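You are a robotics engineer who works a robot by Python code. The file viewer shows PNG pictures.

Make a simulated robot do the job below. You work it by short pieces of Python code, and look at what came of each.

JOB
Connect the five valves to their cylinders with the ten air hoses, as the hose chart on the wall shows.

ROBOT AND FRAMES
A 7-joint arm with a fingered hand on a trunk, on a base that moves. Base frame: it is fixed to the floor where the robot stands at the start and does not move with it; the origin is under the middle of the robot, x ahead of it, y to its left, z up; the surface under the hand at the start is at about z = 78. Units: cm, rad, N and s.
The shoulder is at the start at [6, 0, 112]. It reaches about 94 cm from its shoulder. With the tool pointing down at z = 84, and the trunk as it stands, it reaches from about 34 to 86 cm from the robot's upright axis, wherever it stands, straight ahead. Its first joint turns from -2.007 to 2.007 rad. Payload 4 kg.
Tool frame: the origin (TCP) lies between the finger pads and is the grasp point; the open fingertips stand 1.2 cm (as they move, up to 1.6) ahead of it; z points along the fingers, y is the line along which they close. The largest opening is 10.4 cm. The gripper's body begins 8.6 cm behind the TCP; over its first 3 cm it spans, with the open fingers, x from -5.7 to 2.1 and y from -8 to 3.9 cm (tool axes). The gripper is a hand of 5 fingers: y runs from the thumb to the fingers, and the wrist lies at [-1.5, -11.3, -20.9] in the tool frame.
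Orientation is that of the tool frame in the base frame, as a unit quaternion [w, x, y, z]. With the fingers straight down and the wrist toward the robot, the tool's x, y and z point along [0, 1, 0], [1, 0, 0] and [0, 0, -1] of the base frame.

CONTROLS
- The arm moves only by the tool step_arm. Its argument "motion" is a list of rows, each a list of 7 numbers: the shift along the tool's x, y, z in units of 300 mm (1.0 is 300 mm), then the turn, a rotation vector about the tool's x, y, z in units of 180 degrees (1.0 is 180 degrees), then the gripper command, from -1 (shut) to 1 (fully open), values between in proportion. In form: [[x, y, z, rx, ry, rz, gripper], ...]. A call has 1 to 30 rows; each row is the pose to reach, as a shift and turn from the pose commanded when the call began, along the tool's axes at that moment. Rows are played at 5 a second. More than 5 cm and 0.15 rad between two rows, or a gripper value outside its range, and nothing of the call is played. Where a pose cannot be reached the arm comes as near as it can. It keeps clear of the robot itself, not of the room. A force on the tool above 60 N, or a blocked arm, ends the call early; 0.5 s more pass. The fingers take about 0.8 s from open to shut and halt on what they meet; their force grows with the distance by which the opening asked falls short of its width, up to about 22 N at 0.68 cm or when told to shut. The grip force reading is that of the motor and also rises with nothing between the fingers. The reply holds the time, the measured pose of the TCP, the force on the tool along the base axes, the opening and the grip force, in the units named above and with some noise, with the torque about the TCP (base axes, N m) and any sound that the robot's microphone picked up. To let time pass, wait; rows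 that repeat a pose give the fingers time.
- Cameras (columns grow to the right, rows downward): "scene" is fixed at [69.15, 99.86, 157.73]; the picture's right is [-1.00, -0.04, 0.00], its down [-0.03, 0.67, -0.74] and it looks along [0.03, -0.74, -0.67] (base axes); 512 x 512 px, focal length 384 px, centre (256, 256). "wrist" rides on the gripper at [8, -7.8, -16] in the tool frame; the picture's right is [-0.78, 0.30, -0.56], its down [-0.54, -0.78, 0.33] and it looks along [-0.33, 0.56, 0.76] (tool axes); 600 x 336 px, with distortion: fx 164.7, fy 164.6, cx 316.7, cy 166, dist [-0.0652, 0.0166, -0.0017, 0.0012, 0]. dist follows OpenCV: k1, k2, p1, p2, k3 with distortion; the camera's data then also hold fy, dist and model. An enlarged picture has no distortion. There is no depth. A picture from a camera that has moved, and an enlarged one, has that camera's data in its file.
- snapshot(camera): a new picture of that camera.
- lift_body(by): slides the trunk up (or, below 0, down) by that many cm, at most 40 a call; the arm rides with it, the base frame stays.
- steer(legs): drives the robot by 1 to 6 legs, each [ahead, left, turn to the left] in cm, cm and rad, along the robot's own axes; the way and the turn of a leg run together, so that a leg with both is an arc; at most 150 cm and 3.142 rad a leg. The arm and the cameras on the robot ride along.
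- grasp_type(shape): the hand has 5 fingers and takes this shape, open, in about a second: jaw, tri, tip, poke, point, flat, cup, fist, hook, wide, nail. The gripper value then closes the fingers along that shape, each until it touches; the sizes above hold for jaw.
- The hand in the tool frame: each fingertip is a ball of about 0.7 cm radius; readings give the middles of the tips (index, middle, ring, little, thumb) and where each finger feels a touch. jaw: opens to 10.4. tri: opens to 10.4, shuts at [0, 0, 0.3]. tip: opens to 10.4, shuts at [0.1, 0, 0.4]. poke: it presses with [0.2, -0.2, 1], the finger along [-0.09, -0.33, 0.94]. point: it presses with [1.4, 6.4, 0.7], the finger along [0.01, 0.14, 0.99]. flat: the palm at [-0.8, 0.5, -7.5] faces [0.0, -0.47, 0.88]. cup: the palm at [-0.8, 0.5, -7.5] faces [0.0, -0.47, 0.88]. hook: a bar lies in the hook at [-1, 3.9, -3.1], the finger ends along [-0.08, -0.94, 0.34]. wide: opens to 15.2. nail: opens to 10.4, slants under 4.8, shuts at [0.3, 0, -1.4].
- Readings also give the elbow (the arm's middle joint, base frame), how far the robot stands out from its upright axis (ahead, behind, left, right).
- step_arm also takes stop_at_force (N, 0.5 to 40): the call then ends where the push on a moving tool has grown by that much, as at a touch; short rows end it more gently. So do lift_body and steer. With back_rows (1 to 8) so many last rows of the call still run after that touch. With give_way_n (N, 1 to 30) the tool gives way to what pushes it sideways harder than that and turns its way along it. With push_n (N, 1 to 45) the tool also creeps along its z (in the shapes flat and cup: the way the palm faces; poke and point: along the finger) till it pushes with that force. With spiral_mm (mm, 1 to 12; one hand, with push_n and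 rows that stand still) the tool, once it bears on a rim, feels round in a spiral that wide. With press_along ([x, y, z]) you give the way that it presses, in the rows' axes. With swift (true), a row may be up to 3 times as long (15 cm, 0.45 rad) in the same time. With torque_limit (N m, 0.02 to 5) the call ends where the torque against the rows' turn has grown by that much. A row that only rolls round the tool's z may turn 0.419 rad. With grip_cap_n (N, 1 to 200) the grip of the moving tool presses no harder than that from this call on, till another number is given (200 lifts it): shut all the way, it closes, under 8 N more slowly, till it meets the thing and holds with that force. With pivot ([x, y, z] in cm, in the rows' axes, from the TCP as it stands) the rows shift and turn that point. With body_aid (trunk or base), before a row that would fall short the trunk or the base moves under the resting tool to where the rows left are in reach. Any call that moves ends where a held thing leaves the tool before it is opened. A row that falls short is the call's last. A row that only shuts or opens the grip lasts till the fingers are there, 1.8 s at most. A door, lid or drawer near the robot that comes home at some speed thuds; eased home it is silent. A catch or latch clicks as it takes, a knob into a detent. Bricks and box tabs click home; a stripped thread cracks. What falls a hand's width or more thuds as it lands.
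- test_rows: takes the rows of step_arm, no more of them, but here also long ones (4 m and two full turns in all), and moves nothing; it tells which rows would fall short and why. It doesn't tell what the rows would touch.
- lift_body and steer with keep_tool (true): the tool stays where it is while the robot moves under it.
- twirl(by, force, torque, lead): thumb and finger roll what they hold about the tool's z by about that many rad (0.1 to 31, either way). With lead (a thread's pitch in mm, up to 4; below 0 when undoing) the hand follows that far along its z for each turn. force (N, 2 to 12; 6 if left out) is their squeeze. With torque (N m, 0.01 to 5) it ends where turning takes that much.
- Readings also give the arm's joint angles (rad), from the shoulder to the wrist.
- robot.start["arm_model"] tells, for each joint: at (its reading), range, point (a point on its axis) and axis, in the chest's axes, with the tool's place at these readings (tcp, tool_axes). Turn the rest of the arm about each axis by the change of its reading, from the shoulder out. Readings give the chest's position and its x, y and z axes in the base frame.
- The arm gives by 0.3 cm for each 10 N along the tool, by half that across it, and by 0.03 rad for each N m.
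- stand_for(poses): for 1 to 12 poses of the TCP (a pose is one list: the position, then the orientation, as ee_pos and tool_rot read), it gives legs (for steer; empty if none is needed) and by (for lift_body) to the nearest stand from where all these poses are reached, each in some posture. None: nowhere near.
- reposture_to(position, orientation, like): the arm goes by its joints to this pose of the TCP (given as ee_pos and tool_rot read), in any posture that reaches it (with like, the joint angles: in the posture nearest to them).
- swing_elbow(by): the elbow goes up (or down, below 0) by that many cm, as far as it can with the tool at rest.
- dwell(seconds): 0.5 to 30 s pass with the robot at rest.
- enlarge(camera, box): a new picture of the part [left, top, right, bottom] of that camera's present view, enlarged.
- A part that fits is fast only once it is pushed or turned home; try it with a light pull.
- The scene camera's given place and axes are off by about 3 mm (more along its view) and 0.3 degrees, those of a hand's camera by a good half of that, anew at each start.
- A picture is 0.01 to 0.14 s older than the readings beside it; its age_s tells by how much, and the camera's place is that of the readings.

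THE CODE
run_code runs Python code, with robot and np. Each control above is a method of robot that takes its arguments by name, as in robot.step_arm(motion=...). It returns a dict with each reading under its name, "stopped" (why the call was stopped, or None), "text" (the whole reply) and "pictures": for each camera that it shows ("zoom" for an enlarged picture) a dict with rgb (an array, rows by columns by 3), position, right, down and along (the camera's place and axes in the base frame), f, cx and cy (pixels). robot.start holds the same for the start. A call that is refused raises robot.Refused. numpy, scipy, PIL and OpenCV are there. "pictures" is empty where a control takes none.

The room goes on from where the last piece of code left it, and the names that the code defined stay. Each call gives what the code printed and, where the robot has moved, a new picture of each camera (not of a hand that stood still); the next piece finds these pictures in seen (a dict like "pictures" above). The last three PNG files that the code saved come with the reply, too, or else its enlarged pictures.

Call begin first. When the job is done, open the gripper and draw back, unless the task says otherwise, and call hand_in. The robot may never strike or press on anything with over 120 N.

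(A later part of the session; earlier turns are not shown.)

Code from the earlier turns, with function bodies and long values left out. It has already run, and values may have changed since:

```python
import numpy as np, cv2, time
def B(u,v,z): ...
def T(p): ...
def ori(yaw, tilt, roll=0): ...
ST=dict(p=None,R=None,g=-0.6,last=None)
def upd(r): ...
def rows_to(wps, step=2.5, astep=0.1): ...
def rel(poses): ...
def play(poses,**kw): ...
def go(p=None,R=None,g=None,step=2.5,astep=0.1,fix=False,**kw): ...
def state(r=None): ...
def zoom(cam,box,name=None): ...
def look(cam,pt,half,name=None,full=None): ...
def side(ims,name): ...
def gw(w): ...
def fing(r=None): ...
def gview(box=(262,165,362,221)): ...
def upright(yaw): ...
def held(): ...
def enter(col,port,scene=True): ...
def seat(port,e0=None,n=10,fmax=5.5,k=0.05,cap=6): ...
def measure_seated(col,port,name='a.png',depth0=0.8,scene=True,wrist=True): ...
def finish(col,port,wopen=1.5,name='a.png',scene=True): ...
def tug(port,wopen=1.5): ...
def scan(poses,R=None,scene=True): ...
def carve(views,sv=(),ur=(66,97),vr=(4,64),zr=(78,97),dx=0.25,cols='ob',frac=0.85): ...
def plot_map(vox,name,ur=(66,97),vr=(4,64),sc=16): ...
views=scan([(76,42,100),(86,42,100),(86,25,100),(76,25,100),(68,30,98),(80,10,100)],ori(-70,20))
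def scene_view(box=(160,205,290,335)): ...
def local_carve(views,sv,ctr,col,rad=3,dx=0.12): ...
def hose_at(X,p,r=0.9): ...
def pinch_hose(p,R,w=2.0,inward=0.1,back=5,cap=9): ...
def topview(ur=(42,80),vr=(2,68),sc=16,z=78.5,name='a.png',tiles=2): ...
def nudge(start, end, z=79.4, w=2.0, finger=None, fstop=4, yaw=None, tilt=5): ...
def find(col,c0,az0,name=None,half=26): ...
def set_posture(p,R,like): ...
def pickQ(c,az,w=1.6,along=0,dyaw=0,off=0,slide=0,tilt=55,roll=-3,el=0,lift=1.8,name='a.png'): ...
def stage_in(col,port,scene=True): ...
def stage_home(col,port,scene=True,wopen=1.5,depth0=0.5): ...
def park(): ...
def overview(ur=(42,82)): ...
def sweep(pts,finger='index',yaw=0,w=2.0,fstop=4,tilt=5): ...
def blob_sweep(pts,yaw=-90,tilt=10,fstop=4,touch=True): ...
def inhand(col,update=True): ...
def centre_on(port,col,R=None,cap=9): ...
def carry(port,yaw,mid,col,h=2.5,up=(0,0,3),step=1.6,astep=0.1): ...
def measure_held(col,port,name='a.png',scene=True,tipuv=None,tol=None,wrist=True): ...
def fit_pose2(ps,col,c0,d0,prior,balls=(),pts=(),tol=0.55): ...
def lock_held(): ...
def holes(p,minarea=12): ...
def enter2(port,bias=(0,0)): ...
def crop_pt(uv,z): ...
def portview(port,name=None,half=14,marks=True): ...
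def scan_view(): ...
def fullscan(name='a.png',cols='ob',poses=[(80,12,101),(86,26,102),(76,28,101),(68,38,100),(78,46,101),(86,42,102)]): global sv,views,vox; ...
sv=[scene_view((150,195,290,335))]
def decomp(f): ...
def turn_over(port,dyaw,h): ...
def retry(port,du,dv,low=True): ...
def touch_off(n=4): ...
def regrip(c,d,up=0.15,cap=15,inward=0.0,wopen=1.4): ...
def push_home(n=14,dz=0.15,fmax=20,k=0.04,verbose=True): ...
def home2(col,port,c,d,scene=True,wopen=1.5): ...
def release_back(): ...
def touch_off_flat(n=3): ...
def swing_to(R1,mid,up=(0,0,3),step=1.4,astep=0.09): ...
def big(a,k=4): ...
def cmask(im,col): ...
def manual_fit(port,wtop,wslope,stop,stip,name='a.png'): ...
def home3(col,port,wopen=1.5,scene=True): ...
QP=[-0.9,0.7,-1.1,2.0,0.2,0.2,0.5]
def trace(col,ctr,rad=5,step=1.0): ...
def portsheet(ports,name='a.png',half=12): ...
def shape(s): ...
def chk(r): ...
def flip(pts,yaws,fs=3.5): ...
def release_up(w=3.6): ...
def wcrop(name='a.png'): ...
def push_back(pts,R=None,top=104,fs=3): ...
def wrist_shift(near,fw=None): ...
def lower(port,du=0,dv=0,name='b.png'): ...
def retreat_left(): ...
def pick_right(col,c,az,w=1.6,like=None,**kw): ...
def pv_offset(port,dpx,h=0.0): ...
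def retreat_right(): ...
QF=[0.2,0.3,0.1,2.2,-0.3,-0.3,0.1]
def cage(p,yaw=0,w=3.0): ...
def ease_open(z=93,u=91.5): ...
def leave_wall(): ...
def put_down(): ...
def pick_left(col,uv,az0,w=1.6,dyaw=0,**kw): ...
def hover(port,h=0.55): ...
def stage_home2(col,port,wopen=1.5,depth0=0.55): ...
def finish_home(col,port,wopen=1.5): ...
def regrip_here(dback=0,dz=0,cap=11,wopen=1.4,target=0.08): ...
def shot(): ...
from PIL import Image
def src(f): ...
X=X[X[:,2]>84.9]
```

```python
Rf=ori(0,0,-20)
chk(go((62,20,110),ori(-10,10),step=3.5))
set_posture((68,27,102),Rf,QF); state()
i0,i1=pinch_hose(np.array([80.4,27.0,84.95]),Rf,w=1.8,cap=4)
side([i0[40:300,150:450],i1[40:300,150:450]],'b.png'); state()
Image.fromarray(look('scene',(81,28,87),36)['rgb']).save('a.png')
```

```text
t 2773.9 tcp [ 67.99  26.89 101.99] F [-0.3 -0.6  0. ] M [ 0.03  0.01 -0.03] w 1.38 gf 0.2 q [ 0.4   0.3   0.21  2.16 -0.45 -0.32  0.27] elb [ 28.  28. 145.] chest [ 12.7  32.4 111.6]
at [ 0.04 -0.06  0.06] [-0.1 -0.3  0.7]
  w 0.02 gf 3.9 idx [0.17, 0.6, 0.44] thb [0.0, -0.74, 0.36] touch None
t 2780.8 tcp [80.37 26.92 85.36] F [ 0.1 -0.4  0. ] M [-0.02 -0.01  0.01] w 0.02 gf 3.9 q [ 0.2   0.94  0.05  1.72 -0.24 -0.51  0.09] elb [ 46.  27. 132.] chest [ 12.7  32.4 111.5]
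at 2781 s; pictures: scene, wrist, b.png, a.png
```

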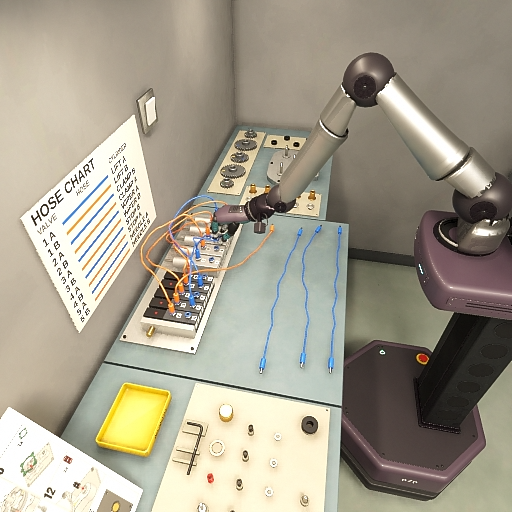

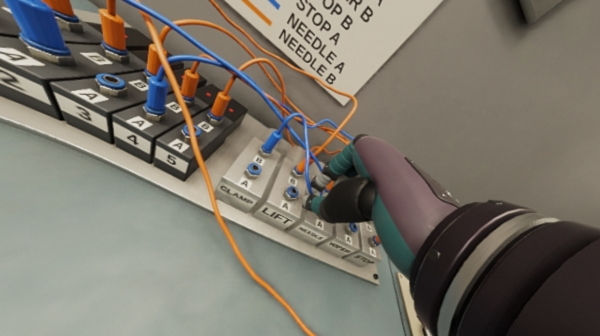

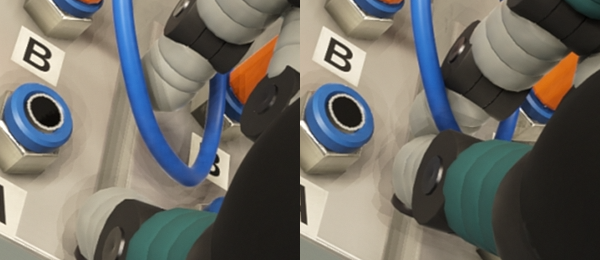

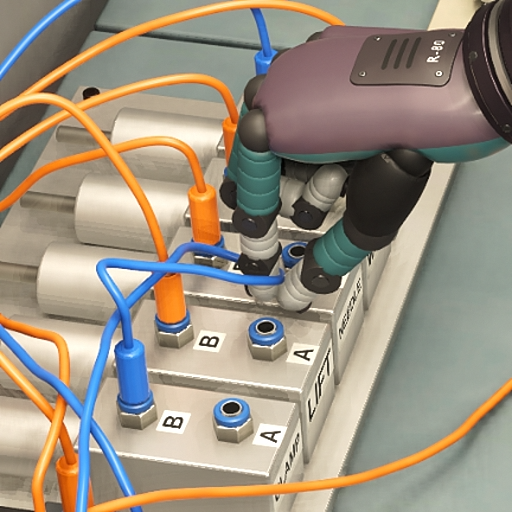

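```python
poses=[(B(80.2,28,88.5),ori(5,0,-20),-1),(B(80.5,31,93),ori(25,0,-20),-1),(B(82,35,98),ori(50,0,-20),-1)]
print(robot.test_rows(motion=rel(poses))['text'])
r=play(rows_to(poses,1.0,0.08),stop_at_force=3); state(); fing()
Image.fromarray(zoom('scene',(140,185,270,315))['rgb']).save('a.png')
Image.fromarray(gview((215,115,385,285))['rgb']).resize((1200,672),Image.LANCZOS).save('b.png')
```

```text
every row is in reach
fingertips at the last pose, as now bent (base frame): [[86.9, 22.2, 97.7], [85.4, 19.5, 102.9], [86.1, 17.9, 103.4], [86.7, 16.9, 104.0], [86.1, 21.2, 97.4]]
t 2787.7 tcp [82.08 35.01 98.12] F [ 1.  -0.  -1.2] M [-0.   -0.04  0.  ] w 0.02 gf 3.9 q [ 0.47  0.88  0.4   1.36 -2.17 -0.71  1.3 ] elb [ 42.  20. 134.] chest [ 12.7  32.4 111.4]
  w 0.02 gf 3.9 idx [0.17, 0.6, 0.44] thb [-0.03, -0.57, 0.3] touch None
at 2788 s; pictures: scene, wrist, a.png, b.png
```

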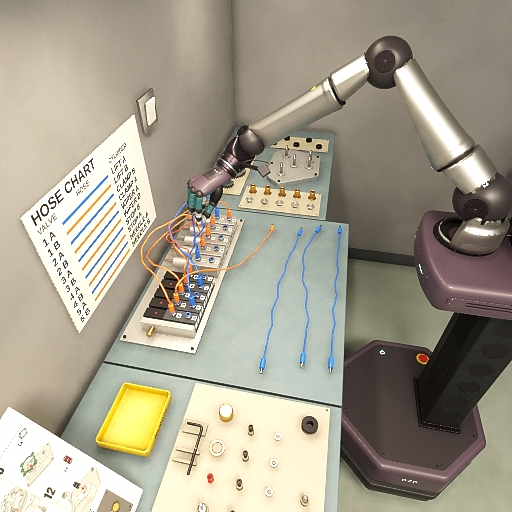

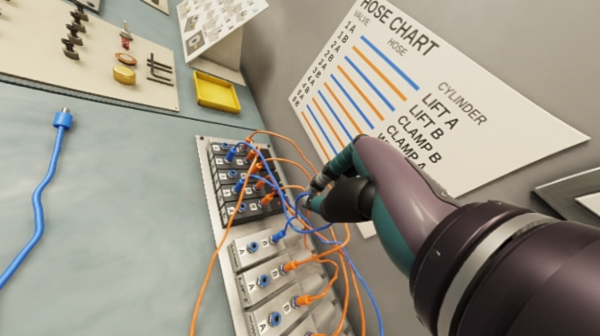

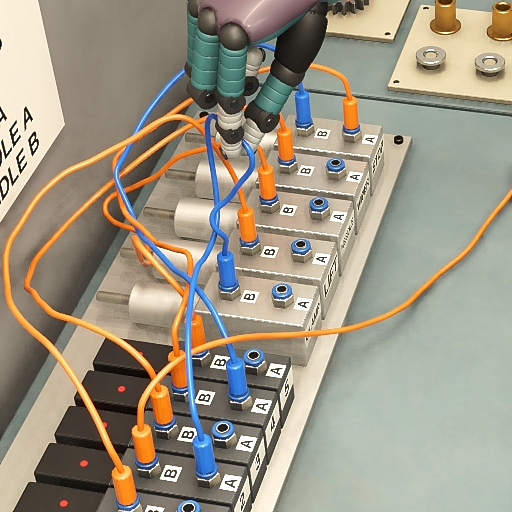

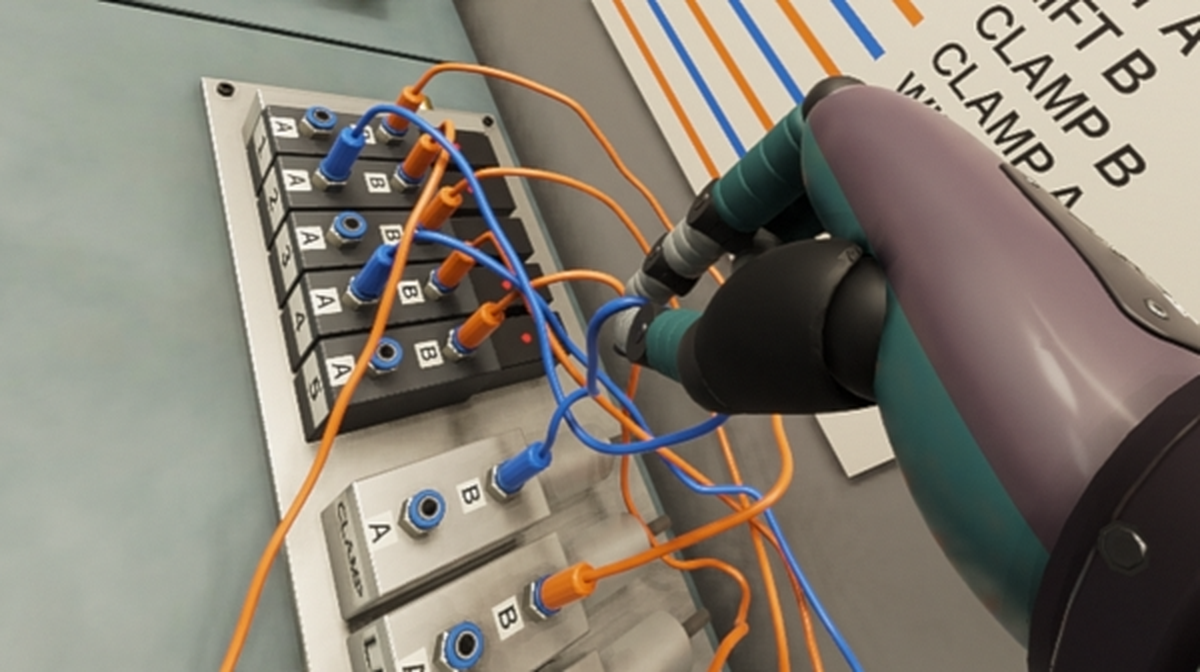

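```python
poses=[(B(86,38,98.5),ori(50,0,-20),-1),(B(90,40,95.5),ori(45,0,-20),-1),(B(91.8,40.5,92),ori(40,0,-20),-1),(B(92,40.5,89),ori(40,0,-20),-1)]
print(robot.test_rows(motion=rel(poses))['text'])
r=play(rows_to(poses,1.0,0.08),stop_at_force=3); state(); fing()
upd(robot.dwell(seconds=2))
Image.fromarray(zoom('scene',(130,195,260,325))['rgb']).save('a.png')
Image.fromarray(gview((215,115,385,285))['rgb']).resize((1200,672),Image.LANCZOS).save('b.png')
```

```text
every row is in reach
fingertips at the last pose, as now bent (base frame): [[97.8, 26.0, 88.7], [95.9, 23.5, 94.1], [96.2, 21.9, 94.6], [96.7, 20.8, 95.2], [96.9, 25.2, 88.4]]
t 2795.2 tcp [91.98 40.47 88.98] F [-0.6 -0.2  0.2] M [-0.01 -0.03 -0.01] w 0.02 gf 3.7 q [ 0.26  1.2   0.38  1.02 -2.16 -0.48  1.42] elb [ 50.  24. 124.] chest [ 12.8  32.4 111.5]
  w 0.02 gf 3.7 idx [0.17, 0.6, 0.44] thb [-0.03, -0.57, 0.3] touch None
at 2797 s; pictures: scene, wrist, a.png, b.png
```

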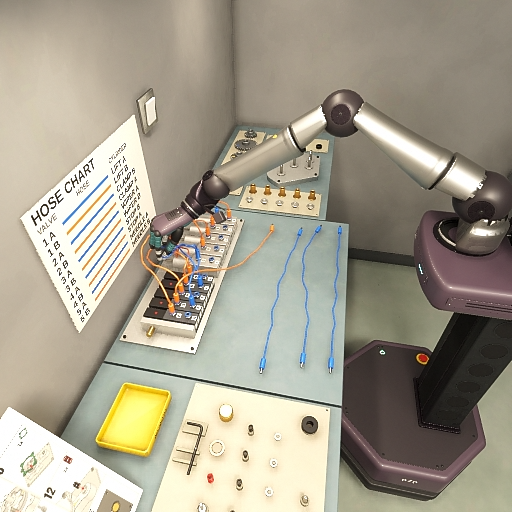

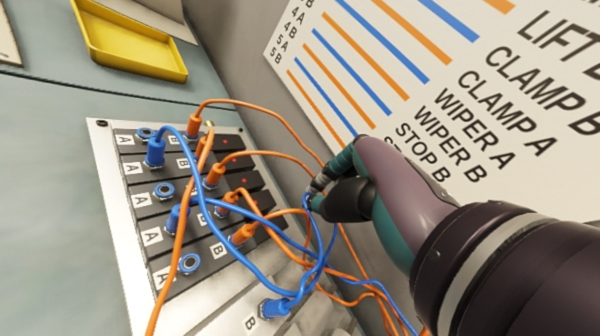

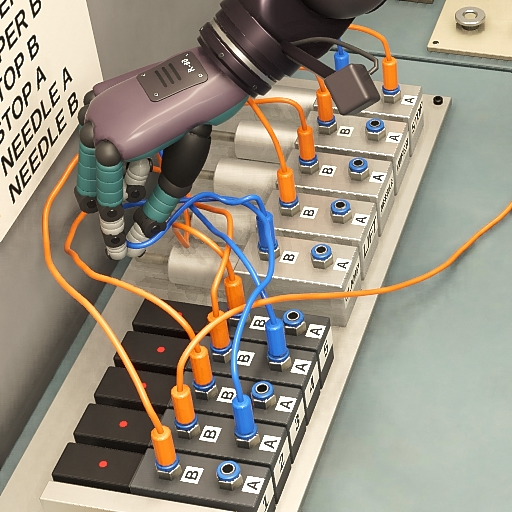

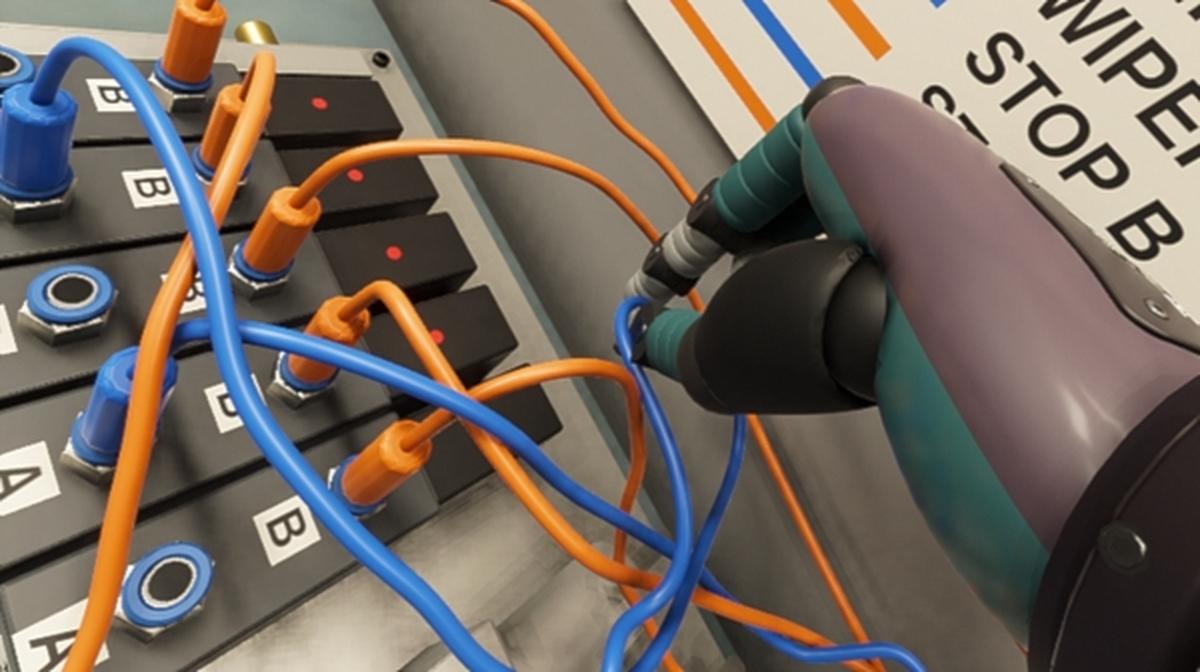

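```python
play([(ST['p'],ST['R'],gw(2.5))]*4); upd(robot.dwell(seconds=1)); state()
Image.fromarray(look('scene',(89,39,89),36)['rgb']).save('a.png')
Image.fromarray(gview((240,135,380,285))['rgb']).resize((1200,672),Image.LANCZOS).save('b.png')
```

```text
t 2800.2 tcp [91.98 40.48 88.95] F [0.1 0.1 0.2] M [ 0.   -0.01  0.01] w 2.76 gf 0.1 q [ 0.26  1.2   0.38  1.02 -2.16 -0.48  1.42] elb [ 50.  24. 124.] chest [ 12.8  32.4 111.5]
at 2800 s; pictures: scene, wrist, a.png, b.png
```

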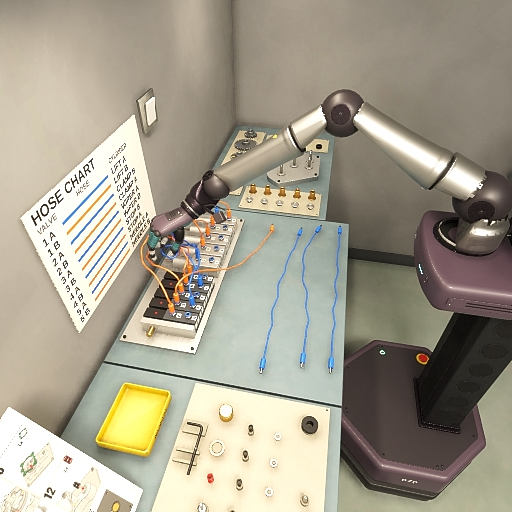

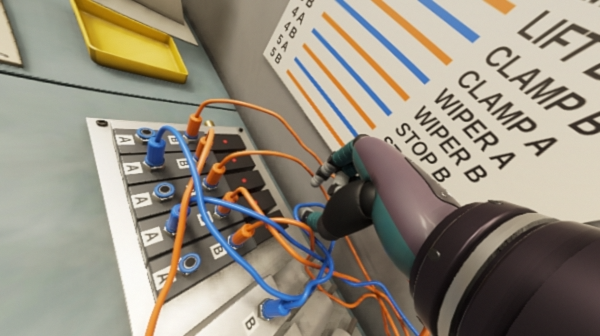

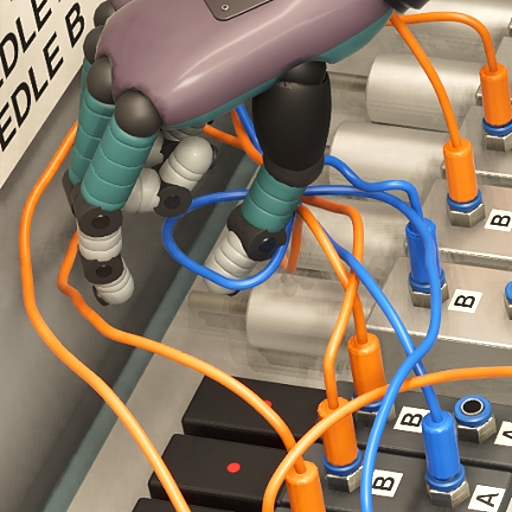

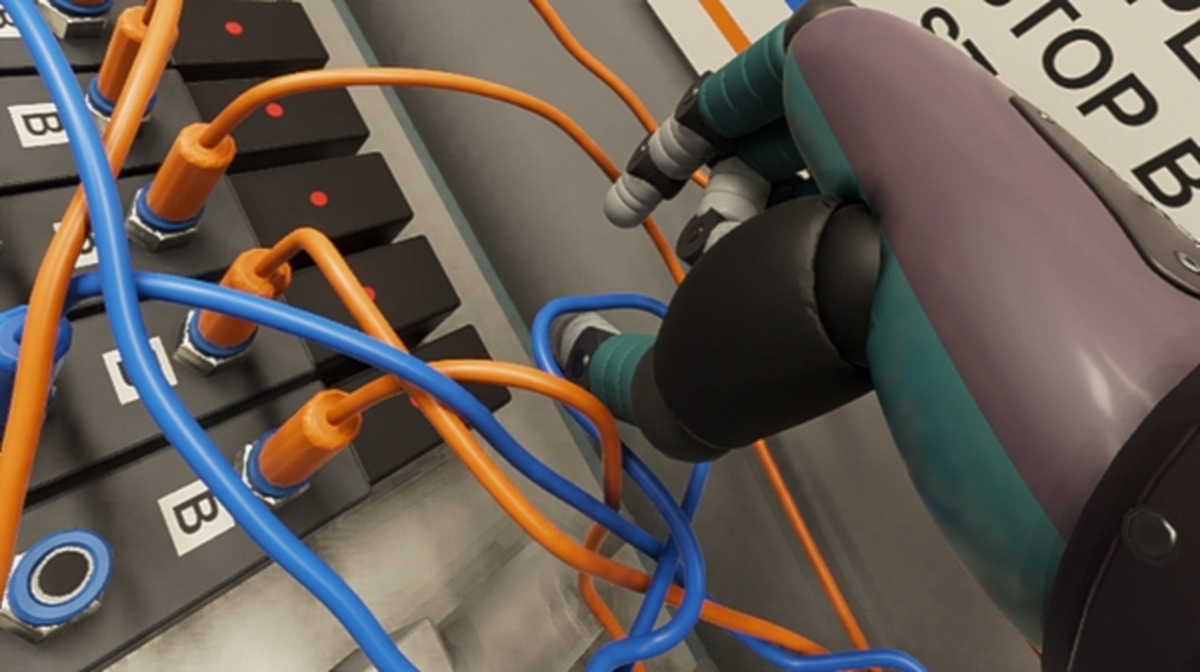

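```python
r=go(T(ST['p'])+(-0.7,-0.8,3.5),step=0.5,stop_at_force=2.3); state()
Image.fromarray(look('scene',(89,39,90),36)['rgb']).save('a.png')
Image.fromarray(gview((240,135,380,285))['rgb']).resize((1200,672),Image.LANCZOS).save('b.png')
```

```text
t 2802.3 tcp [91.26 39.71 92.4 ] F [ 0.8  0.3 -0.2] M [-0.01  0.02  0.02] w 2.46 gf 0.0 q [ 0.26  1.12  0.35  1.07 -2.15 -0.51  1.45] elb [ 49.  24. 127.] chest [ 12.8  32.4 111.5]
at 2802 s; pictures: scene, wrist, a.png, b.png
```

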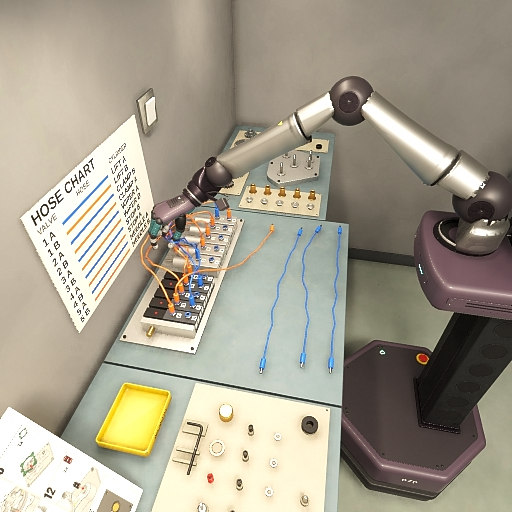

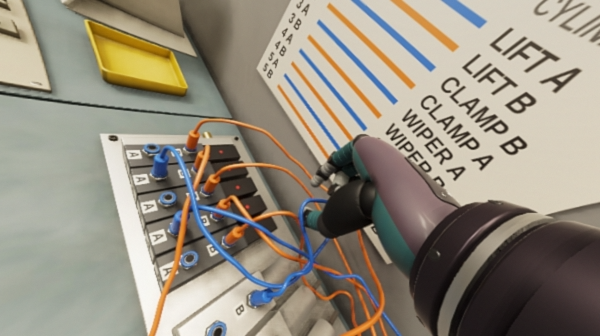

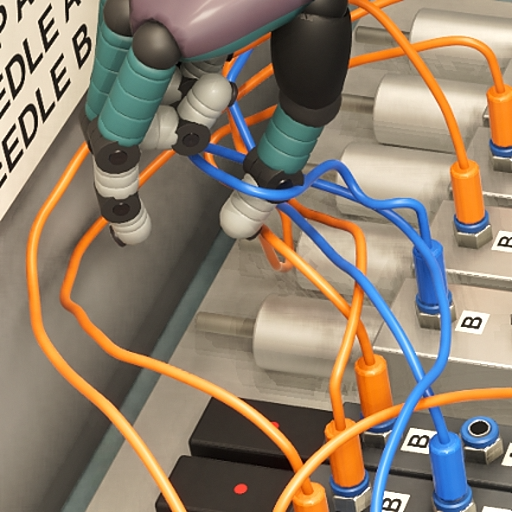

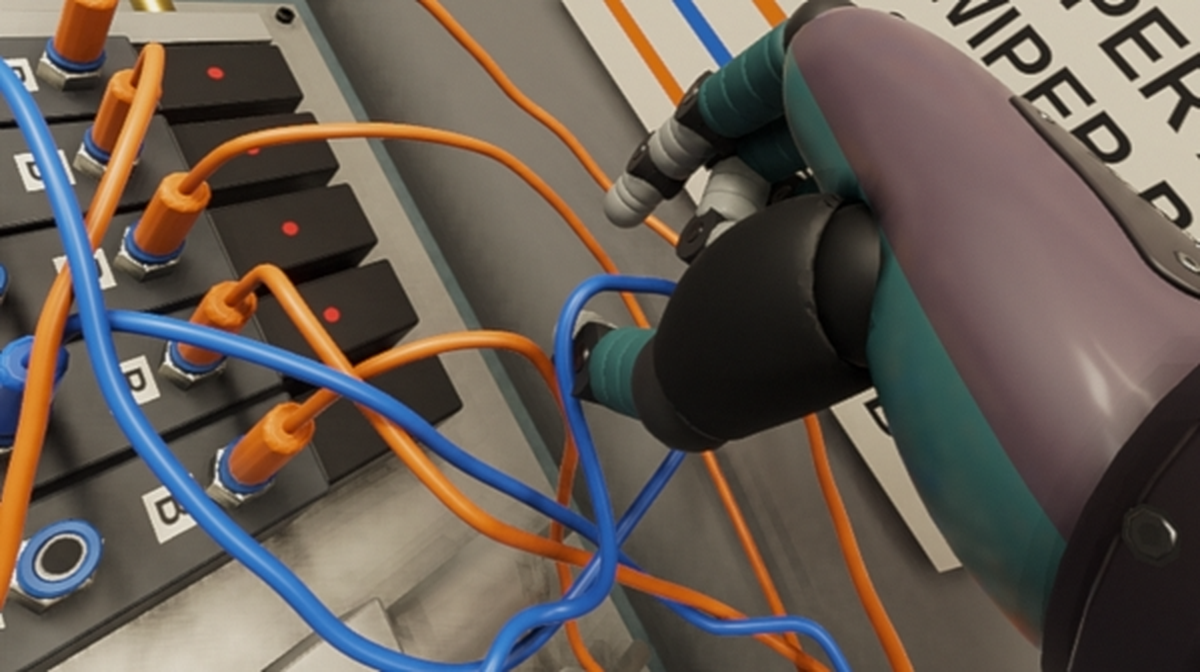

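```python
r=go((91.8,37,94.5),ori(35,0,-20),step=0.5,stop_at_force=2.3); state()
i0=look('scene',(89,36,92),36)['rgb']
if not r['stopped']:
    r=go((91.8,35.5,98),step=0.5,stop_at_force=2.3); state()
i1=look('scene',(89,36,92),36)['rgb']
Image.fromarray(np.hstack([i0,i1])).save('a.png')
Image.fromarray(gview((220,135,380,305))['rgb']).resize((1200,672),Image.LANCZOS).save('b.png')
```

```text
t 2804.3 tcp [91.63 36.97 94.45] F [-0.3 -0.6  0.7] M [0.02 0.02 0.01] w 2.46 gf 0.2 q [ 0.3   1.07  0.35  1.1  -2.14 -0.46  1.5 ] elb [ 48.  23. 129.] chest [ 12.8  32.5 111.6]
t 2806.6 tcp [91.67 35.43 97.82] F [ 0.4  0.1 -0.4] M [ 0.03 -0.04  0.  ] w 2.74 gf 0.0 q [ 0.29  1.01  0.28  1.09 -2.16 -0.53  1.57] elb [ 47.  24. 130.] chest [ 12.8  32.5 111.6]
at 2807 s; pictures: scene, wrist, a.png, b.png
```

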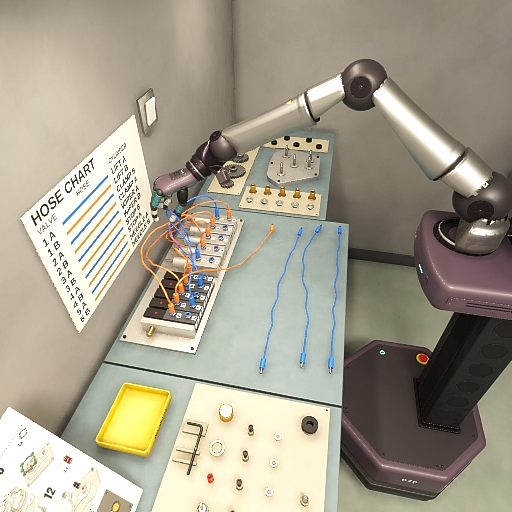

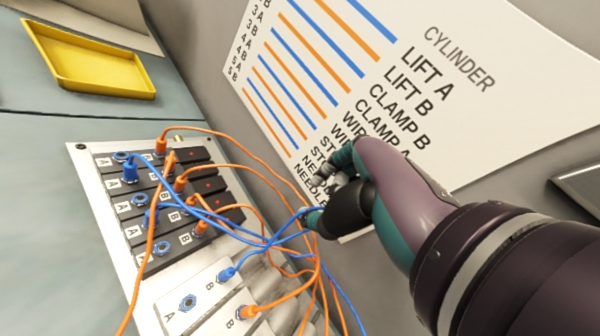

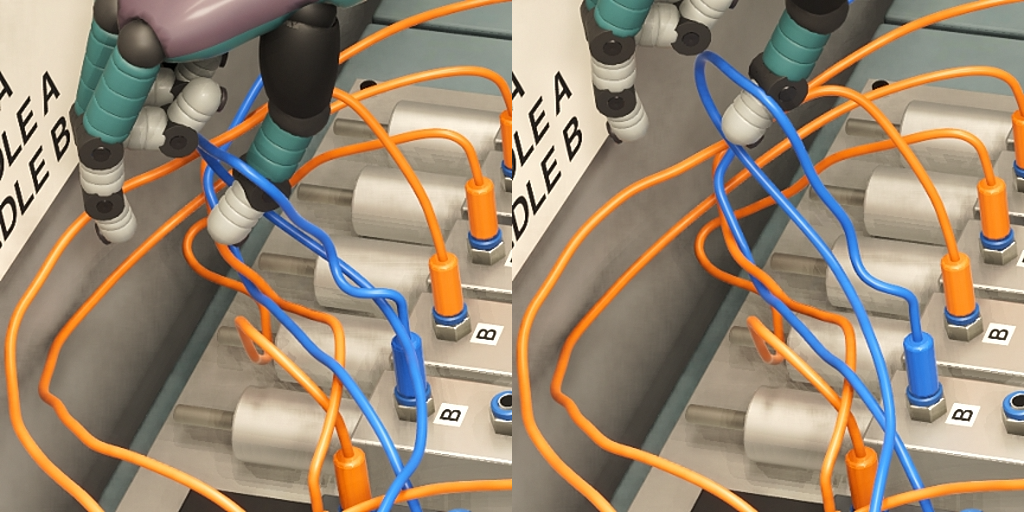

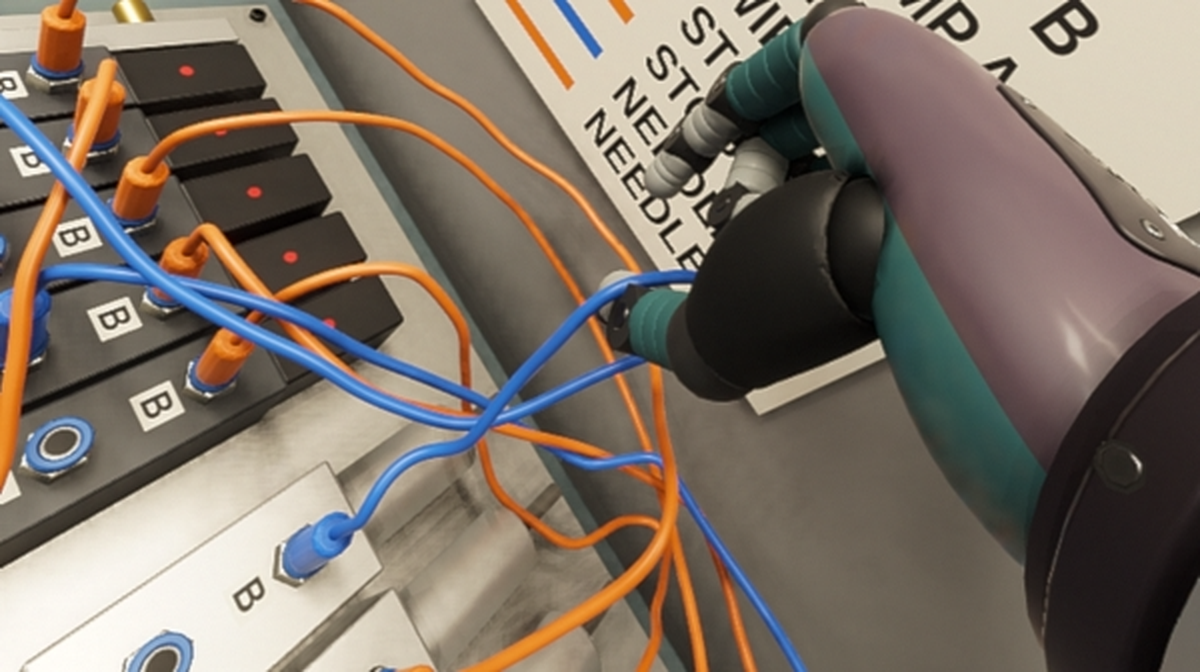

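```python
r=go(T(ST['p'])+(-1.3,-0.9,0),ori(35,0,-14),gw(6.5),step=0.3,stop_at_force=2.3); upd(robot.dwell(seconds=1)); state()
Image.fromarray(look('scene',(89,34,93),36)['rgb']).save('a.png')
Image.fromarray(gview((200,125,400,325))['rgb']).resize((1200,672),Image.LANCZOS).save('b.png')
```

```text
t 2809.4 tcp [90.67 34.47 97.92] F [-0.1  0.1 -0.3] M [ 0.01  0.01 -0.02] w 6.64 gf 0.0 q [ 0.22  0.97  0.15  1.07 -2.25 -0.61  1.74] elb [ 47.  26. 131.] chest [ 12.8  32.6 111.6]
at 2809 s; pictures: scene, wrist, a.png, b.png
```

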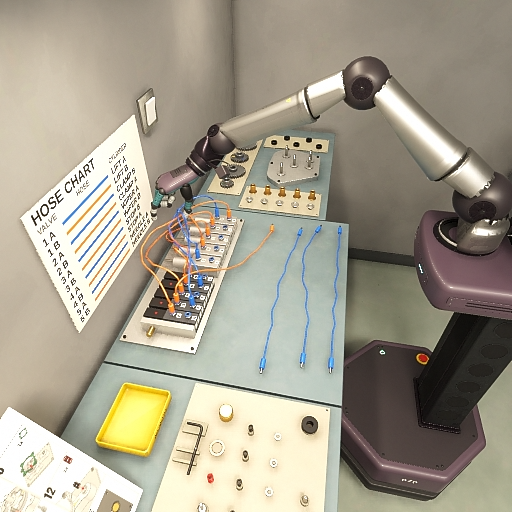

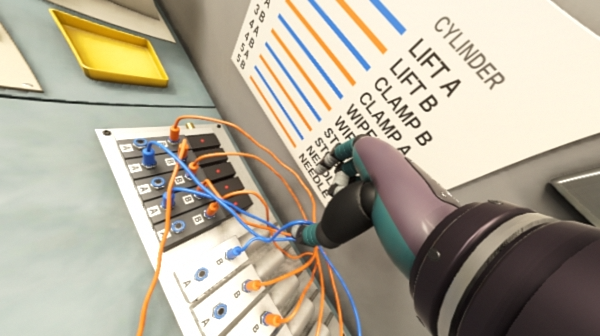

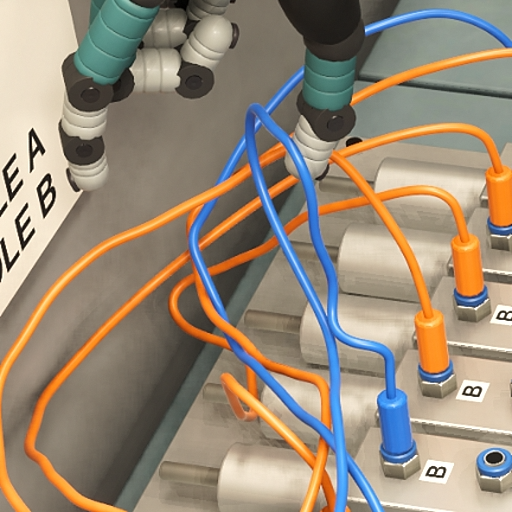

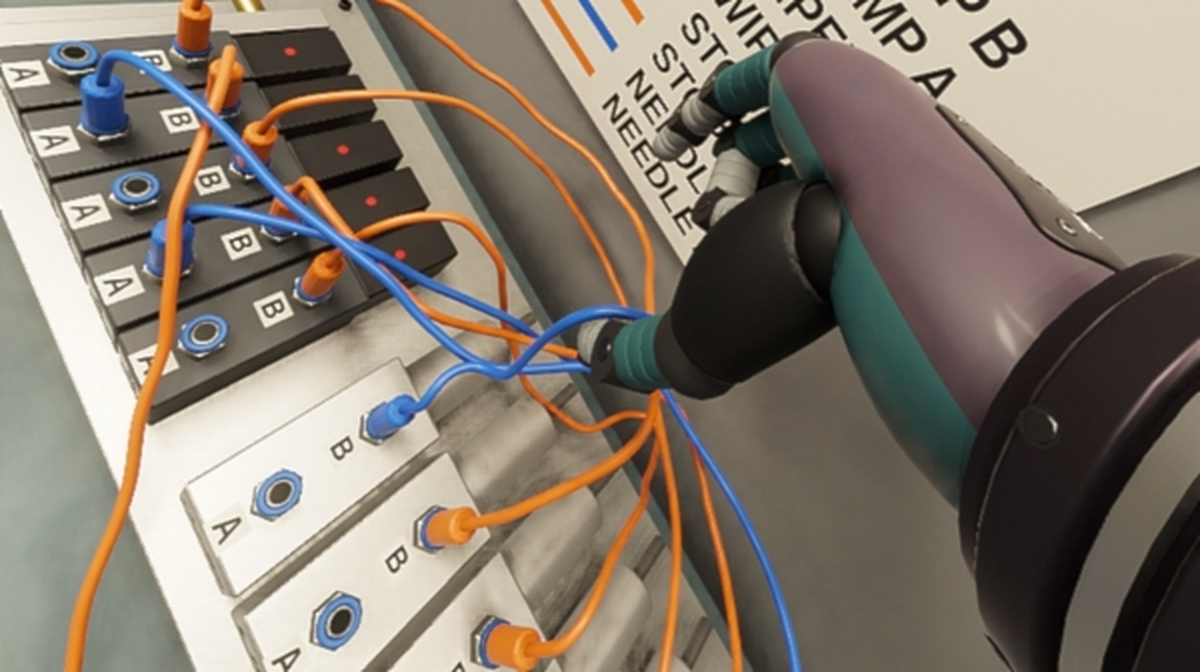

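```python
r=go(T(ST['p'])+(0,0,3),step=0.3,stop_at_force=2.3); upd(robot.dwell(seconds=1.5)); state()
Image.fromarray(look('scene',(88,34,93),40)['rgb']).save('a.png')
Image.fromarray(gview((200,125,400,325))['rgb']).resize((1200,672),Image.LANCZOS).save('b.png')
```

```text
t 2813.3 tcp [ 90.58  34.61 100.96] F [-0.2  0.   0. ] M [-0.01 -0.   -0.01] w 6.65 gf 0.1 q [ 0.21  0.93  0.14  1.06 -2.3  -0.64  1.8 ] elb [ 46.  27. 133.] chest [ 12.7  32.4 111.6]
at 2813 s; pictures: scene, wrist, a.png, b.png
```

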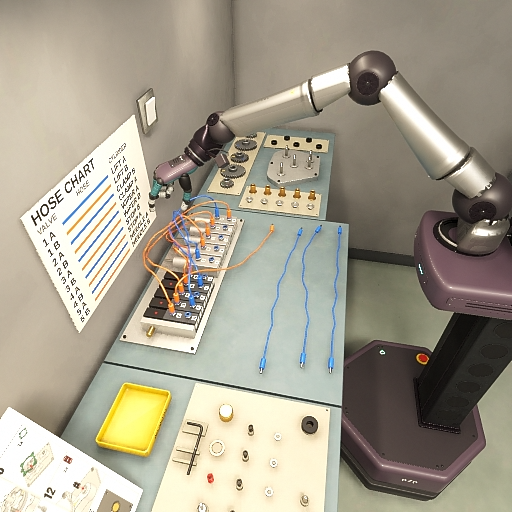

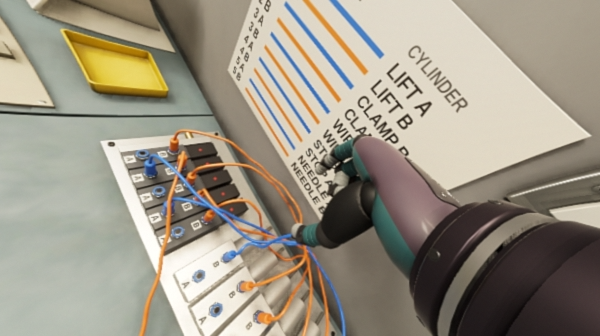

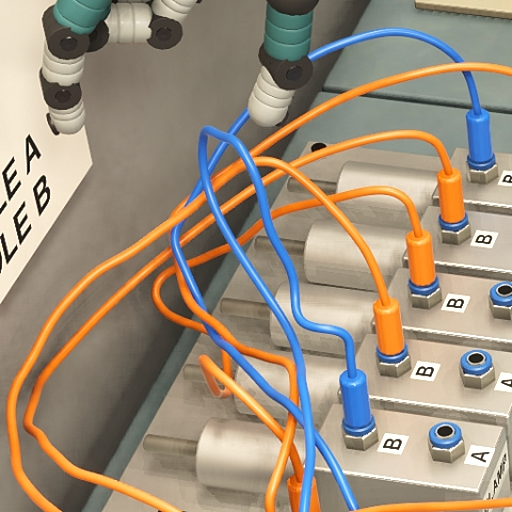

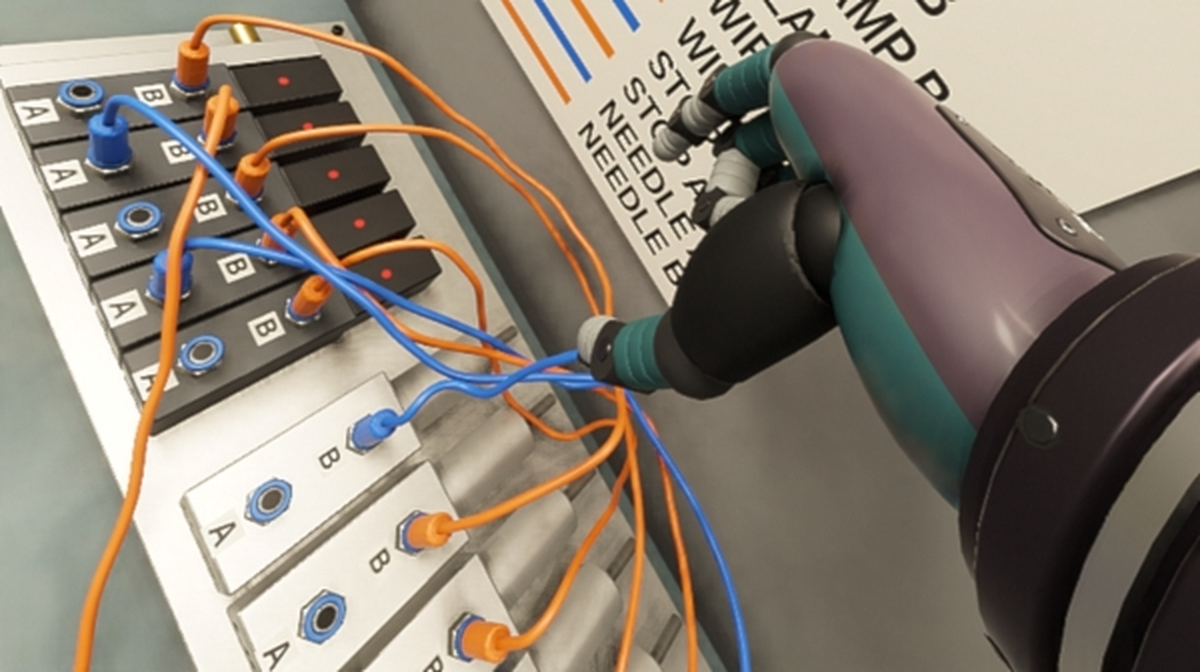

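```python
leave_wall(); upd(robot.dwell(seconds=1)); state()
overview()
co,azo=find('o',(67.3,10.5),-84,name='c.png'); print(co,azo)
```

```text
t 2830.0 tcp [ 63.84   4.03 105.9 ] F [ 0.2 -0.   0.2] M [ 0.04 -0.   -0.01] w 1.56 gf 0.0 q [ 0.24  0.42 -0.61  1.79 -2.02 -0.59  2.38] elb [ 32.  29. 143.] chest [ 12.6  32.3 111.5]
plug [67.17 10.59 78.6 ] az -83.7 el 0 res 0.6
[67.174 10.593 78.6  ] -83.65211158658188
at 2830 s; pictures: scene, wrist, a.png, b.png, c.png
```

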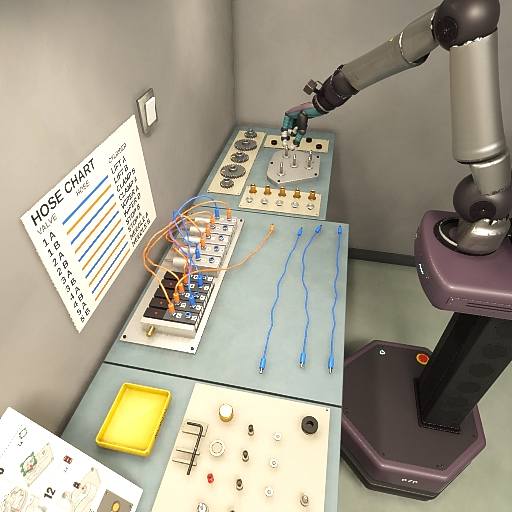

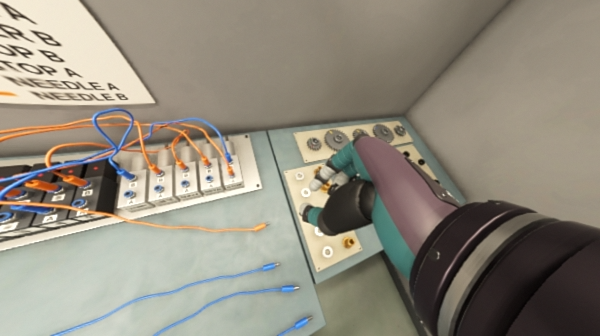

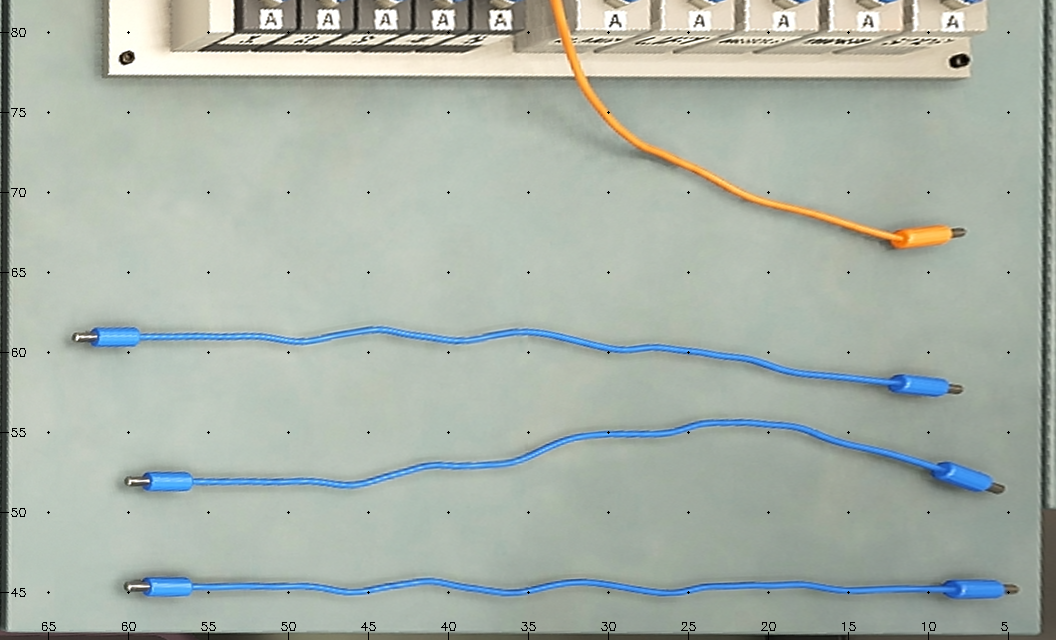

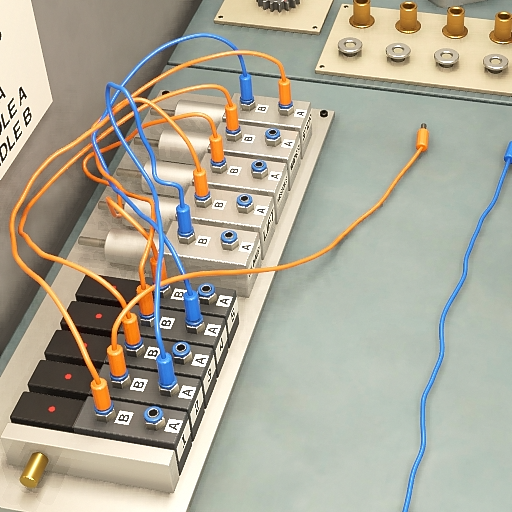

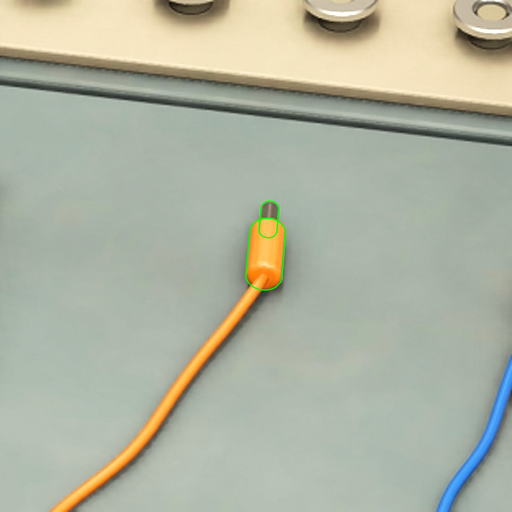

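```python
set_posture((62,10,112),ori(-40,20),QP)
ok=pick_right('o',co,azo,like=[-0.5,0.8,-0.8,2.1,0,-0.4,-0.2])
Image.fromarray(shot()).save('c.png')
```

```text
t 2838.0 tcp [ 66.03  14.   100.09] F [-0.5 -0.4 -0.1] M [-0.01  0.02 -0.01] w 1.56 gf 0.1 q [-0.73  0.74 -1.06  2.12  0.14 -0.3  -0.43] elb [ 36.  48. 138.] chest [ 12.7  32.6 111.6]
STOPPED: stopped in row 16: the force on the tool changed by as much as was asked; the commanded pose now lies on the row's line, as far along as the tool got
 down [-0.03  0.1   0.08] [78.97, 78.96] [0.8 0.8 1.7] [None, None, None, None, [0.37, -1.99, 1.33]]
 shut [78.72, 78.87] [0.  0.4 1.2] 0.7
 pressed 3 [78.6, 78.58] [-1.1  0.3  6.7]
  w 0.73 gf 2.2 idx [0.07, 1.1, 0.38] thb [-0.04, -1.2, 0.36] touch [[0.19, 0.91, 0.91], None, None, None, [0.07, -1.11, 0.79]]
  w 0.9 gf 3.2 idx [0.13, 1.03, 0.41] thb [0.01, -1.26, 0.27] touch [[0.14, 0.44, 0.45], None, None, None, [0.07, -0.71, 0.41]]
 spread 2.29
True
  w 0.95 gf 2.7 idx [0.13, 1.03, 0.41] thb [0.01, -1.26, 0.27] touch [[0.2, 0.52, 0.42], None, None, None, [0.13, -0.66, 0.38]]
  inhand off 0.31 angle 32.4 c [ 0.29 -0.09  0.57] gf 2.7 w 0.95 n [96]
  touch normals [0.13 0.27] gf 3.1 w 0.95
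t 2856.3 tcp [67.03 11.26 83.87] F [ 0.5 -0.  -0. ] M [-0.01 -0.01 -0.02] w 0.95 gf 3.1 q [-0.56  1.29 -0.84  1.98  0.39 -0.6  -0.3 ] elb [ 47.  50. 121.] chest [ 12.7  32.6 111.6]
at 2856 s; pictures: scene, wrist, a.png, b.png, c.png
```

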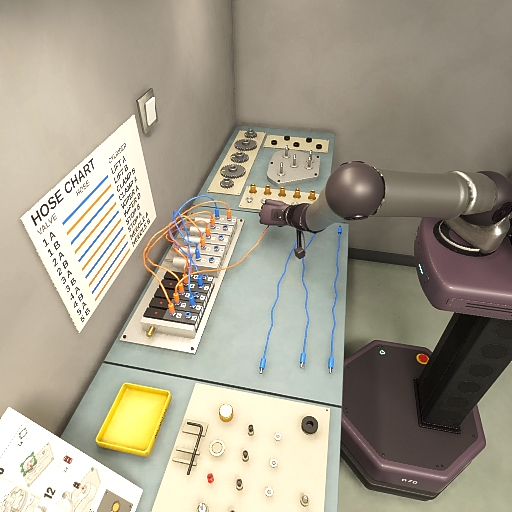

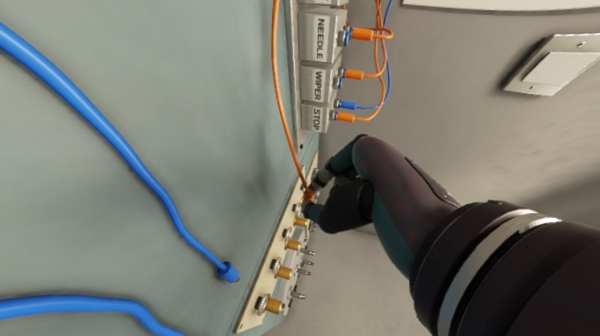

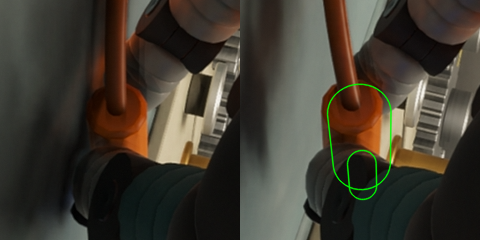

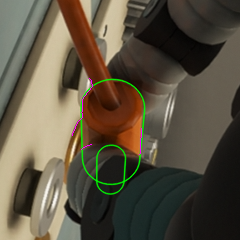

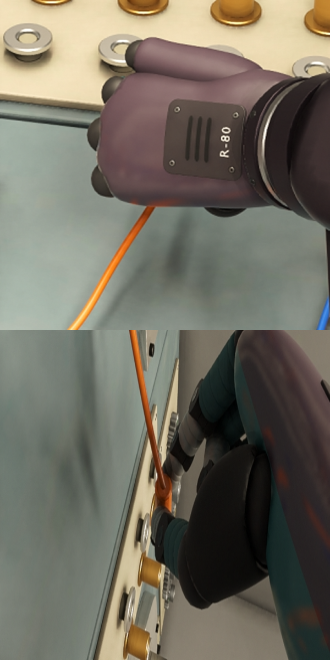

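```python
ok=swing_to(upright(-15),(68.5,18,86),up=(0.3,1.5,1),step=1.0,astep=0.08); print(ok)
s1=shot()
if ok:
    r=go((70,20,86),upright(-75),step=1.0,astep=0.1); fing()
    s2=shot(); off,im=inhand('o')
    Image.fromarray(np.hstack([s1,s2])).save('a.png')
Image.fromarray(zoom('scene',(150,170,310,330))['rgb']).save('b.png')
```

```text
t 2862.1 tcp [68.21 17.8  85.79] F [-0.5 -0.1  0.7] M [ 0.01 -0.03  0.01] w 0.64 gf 3.5 q [ 0.55  0.9  -0.08  1.79 -1.4  -0.74  1.48] elb [ 42.  18. 133.] chest [ 12.8  32.4 111.6]
  w 0.64 gf 3.5 idx [0.13, 1.03, 0.41] thb [-0.05, -1.18, 0.25] touch [[0.14, 0.44, 0.51], None, None, None, [0.06, -0.75, 0.37]]
True
  w 0.64 gf 3.7 idx [0.13, 1.03, 0.41] thb [0.0, -1.2, 0.24] touch [[0.16, 0.51, 0.45], None, None, None, [0.13, -0.59, 0.43]]
  inhand off 0.33 angle 31.3 c [ 0.17 -0.14  0.78] gf 3.7 w 0.64 n [87]
at 2866 s; pictures: scene, wrist, a.png, b.png
```

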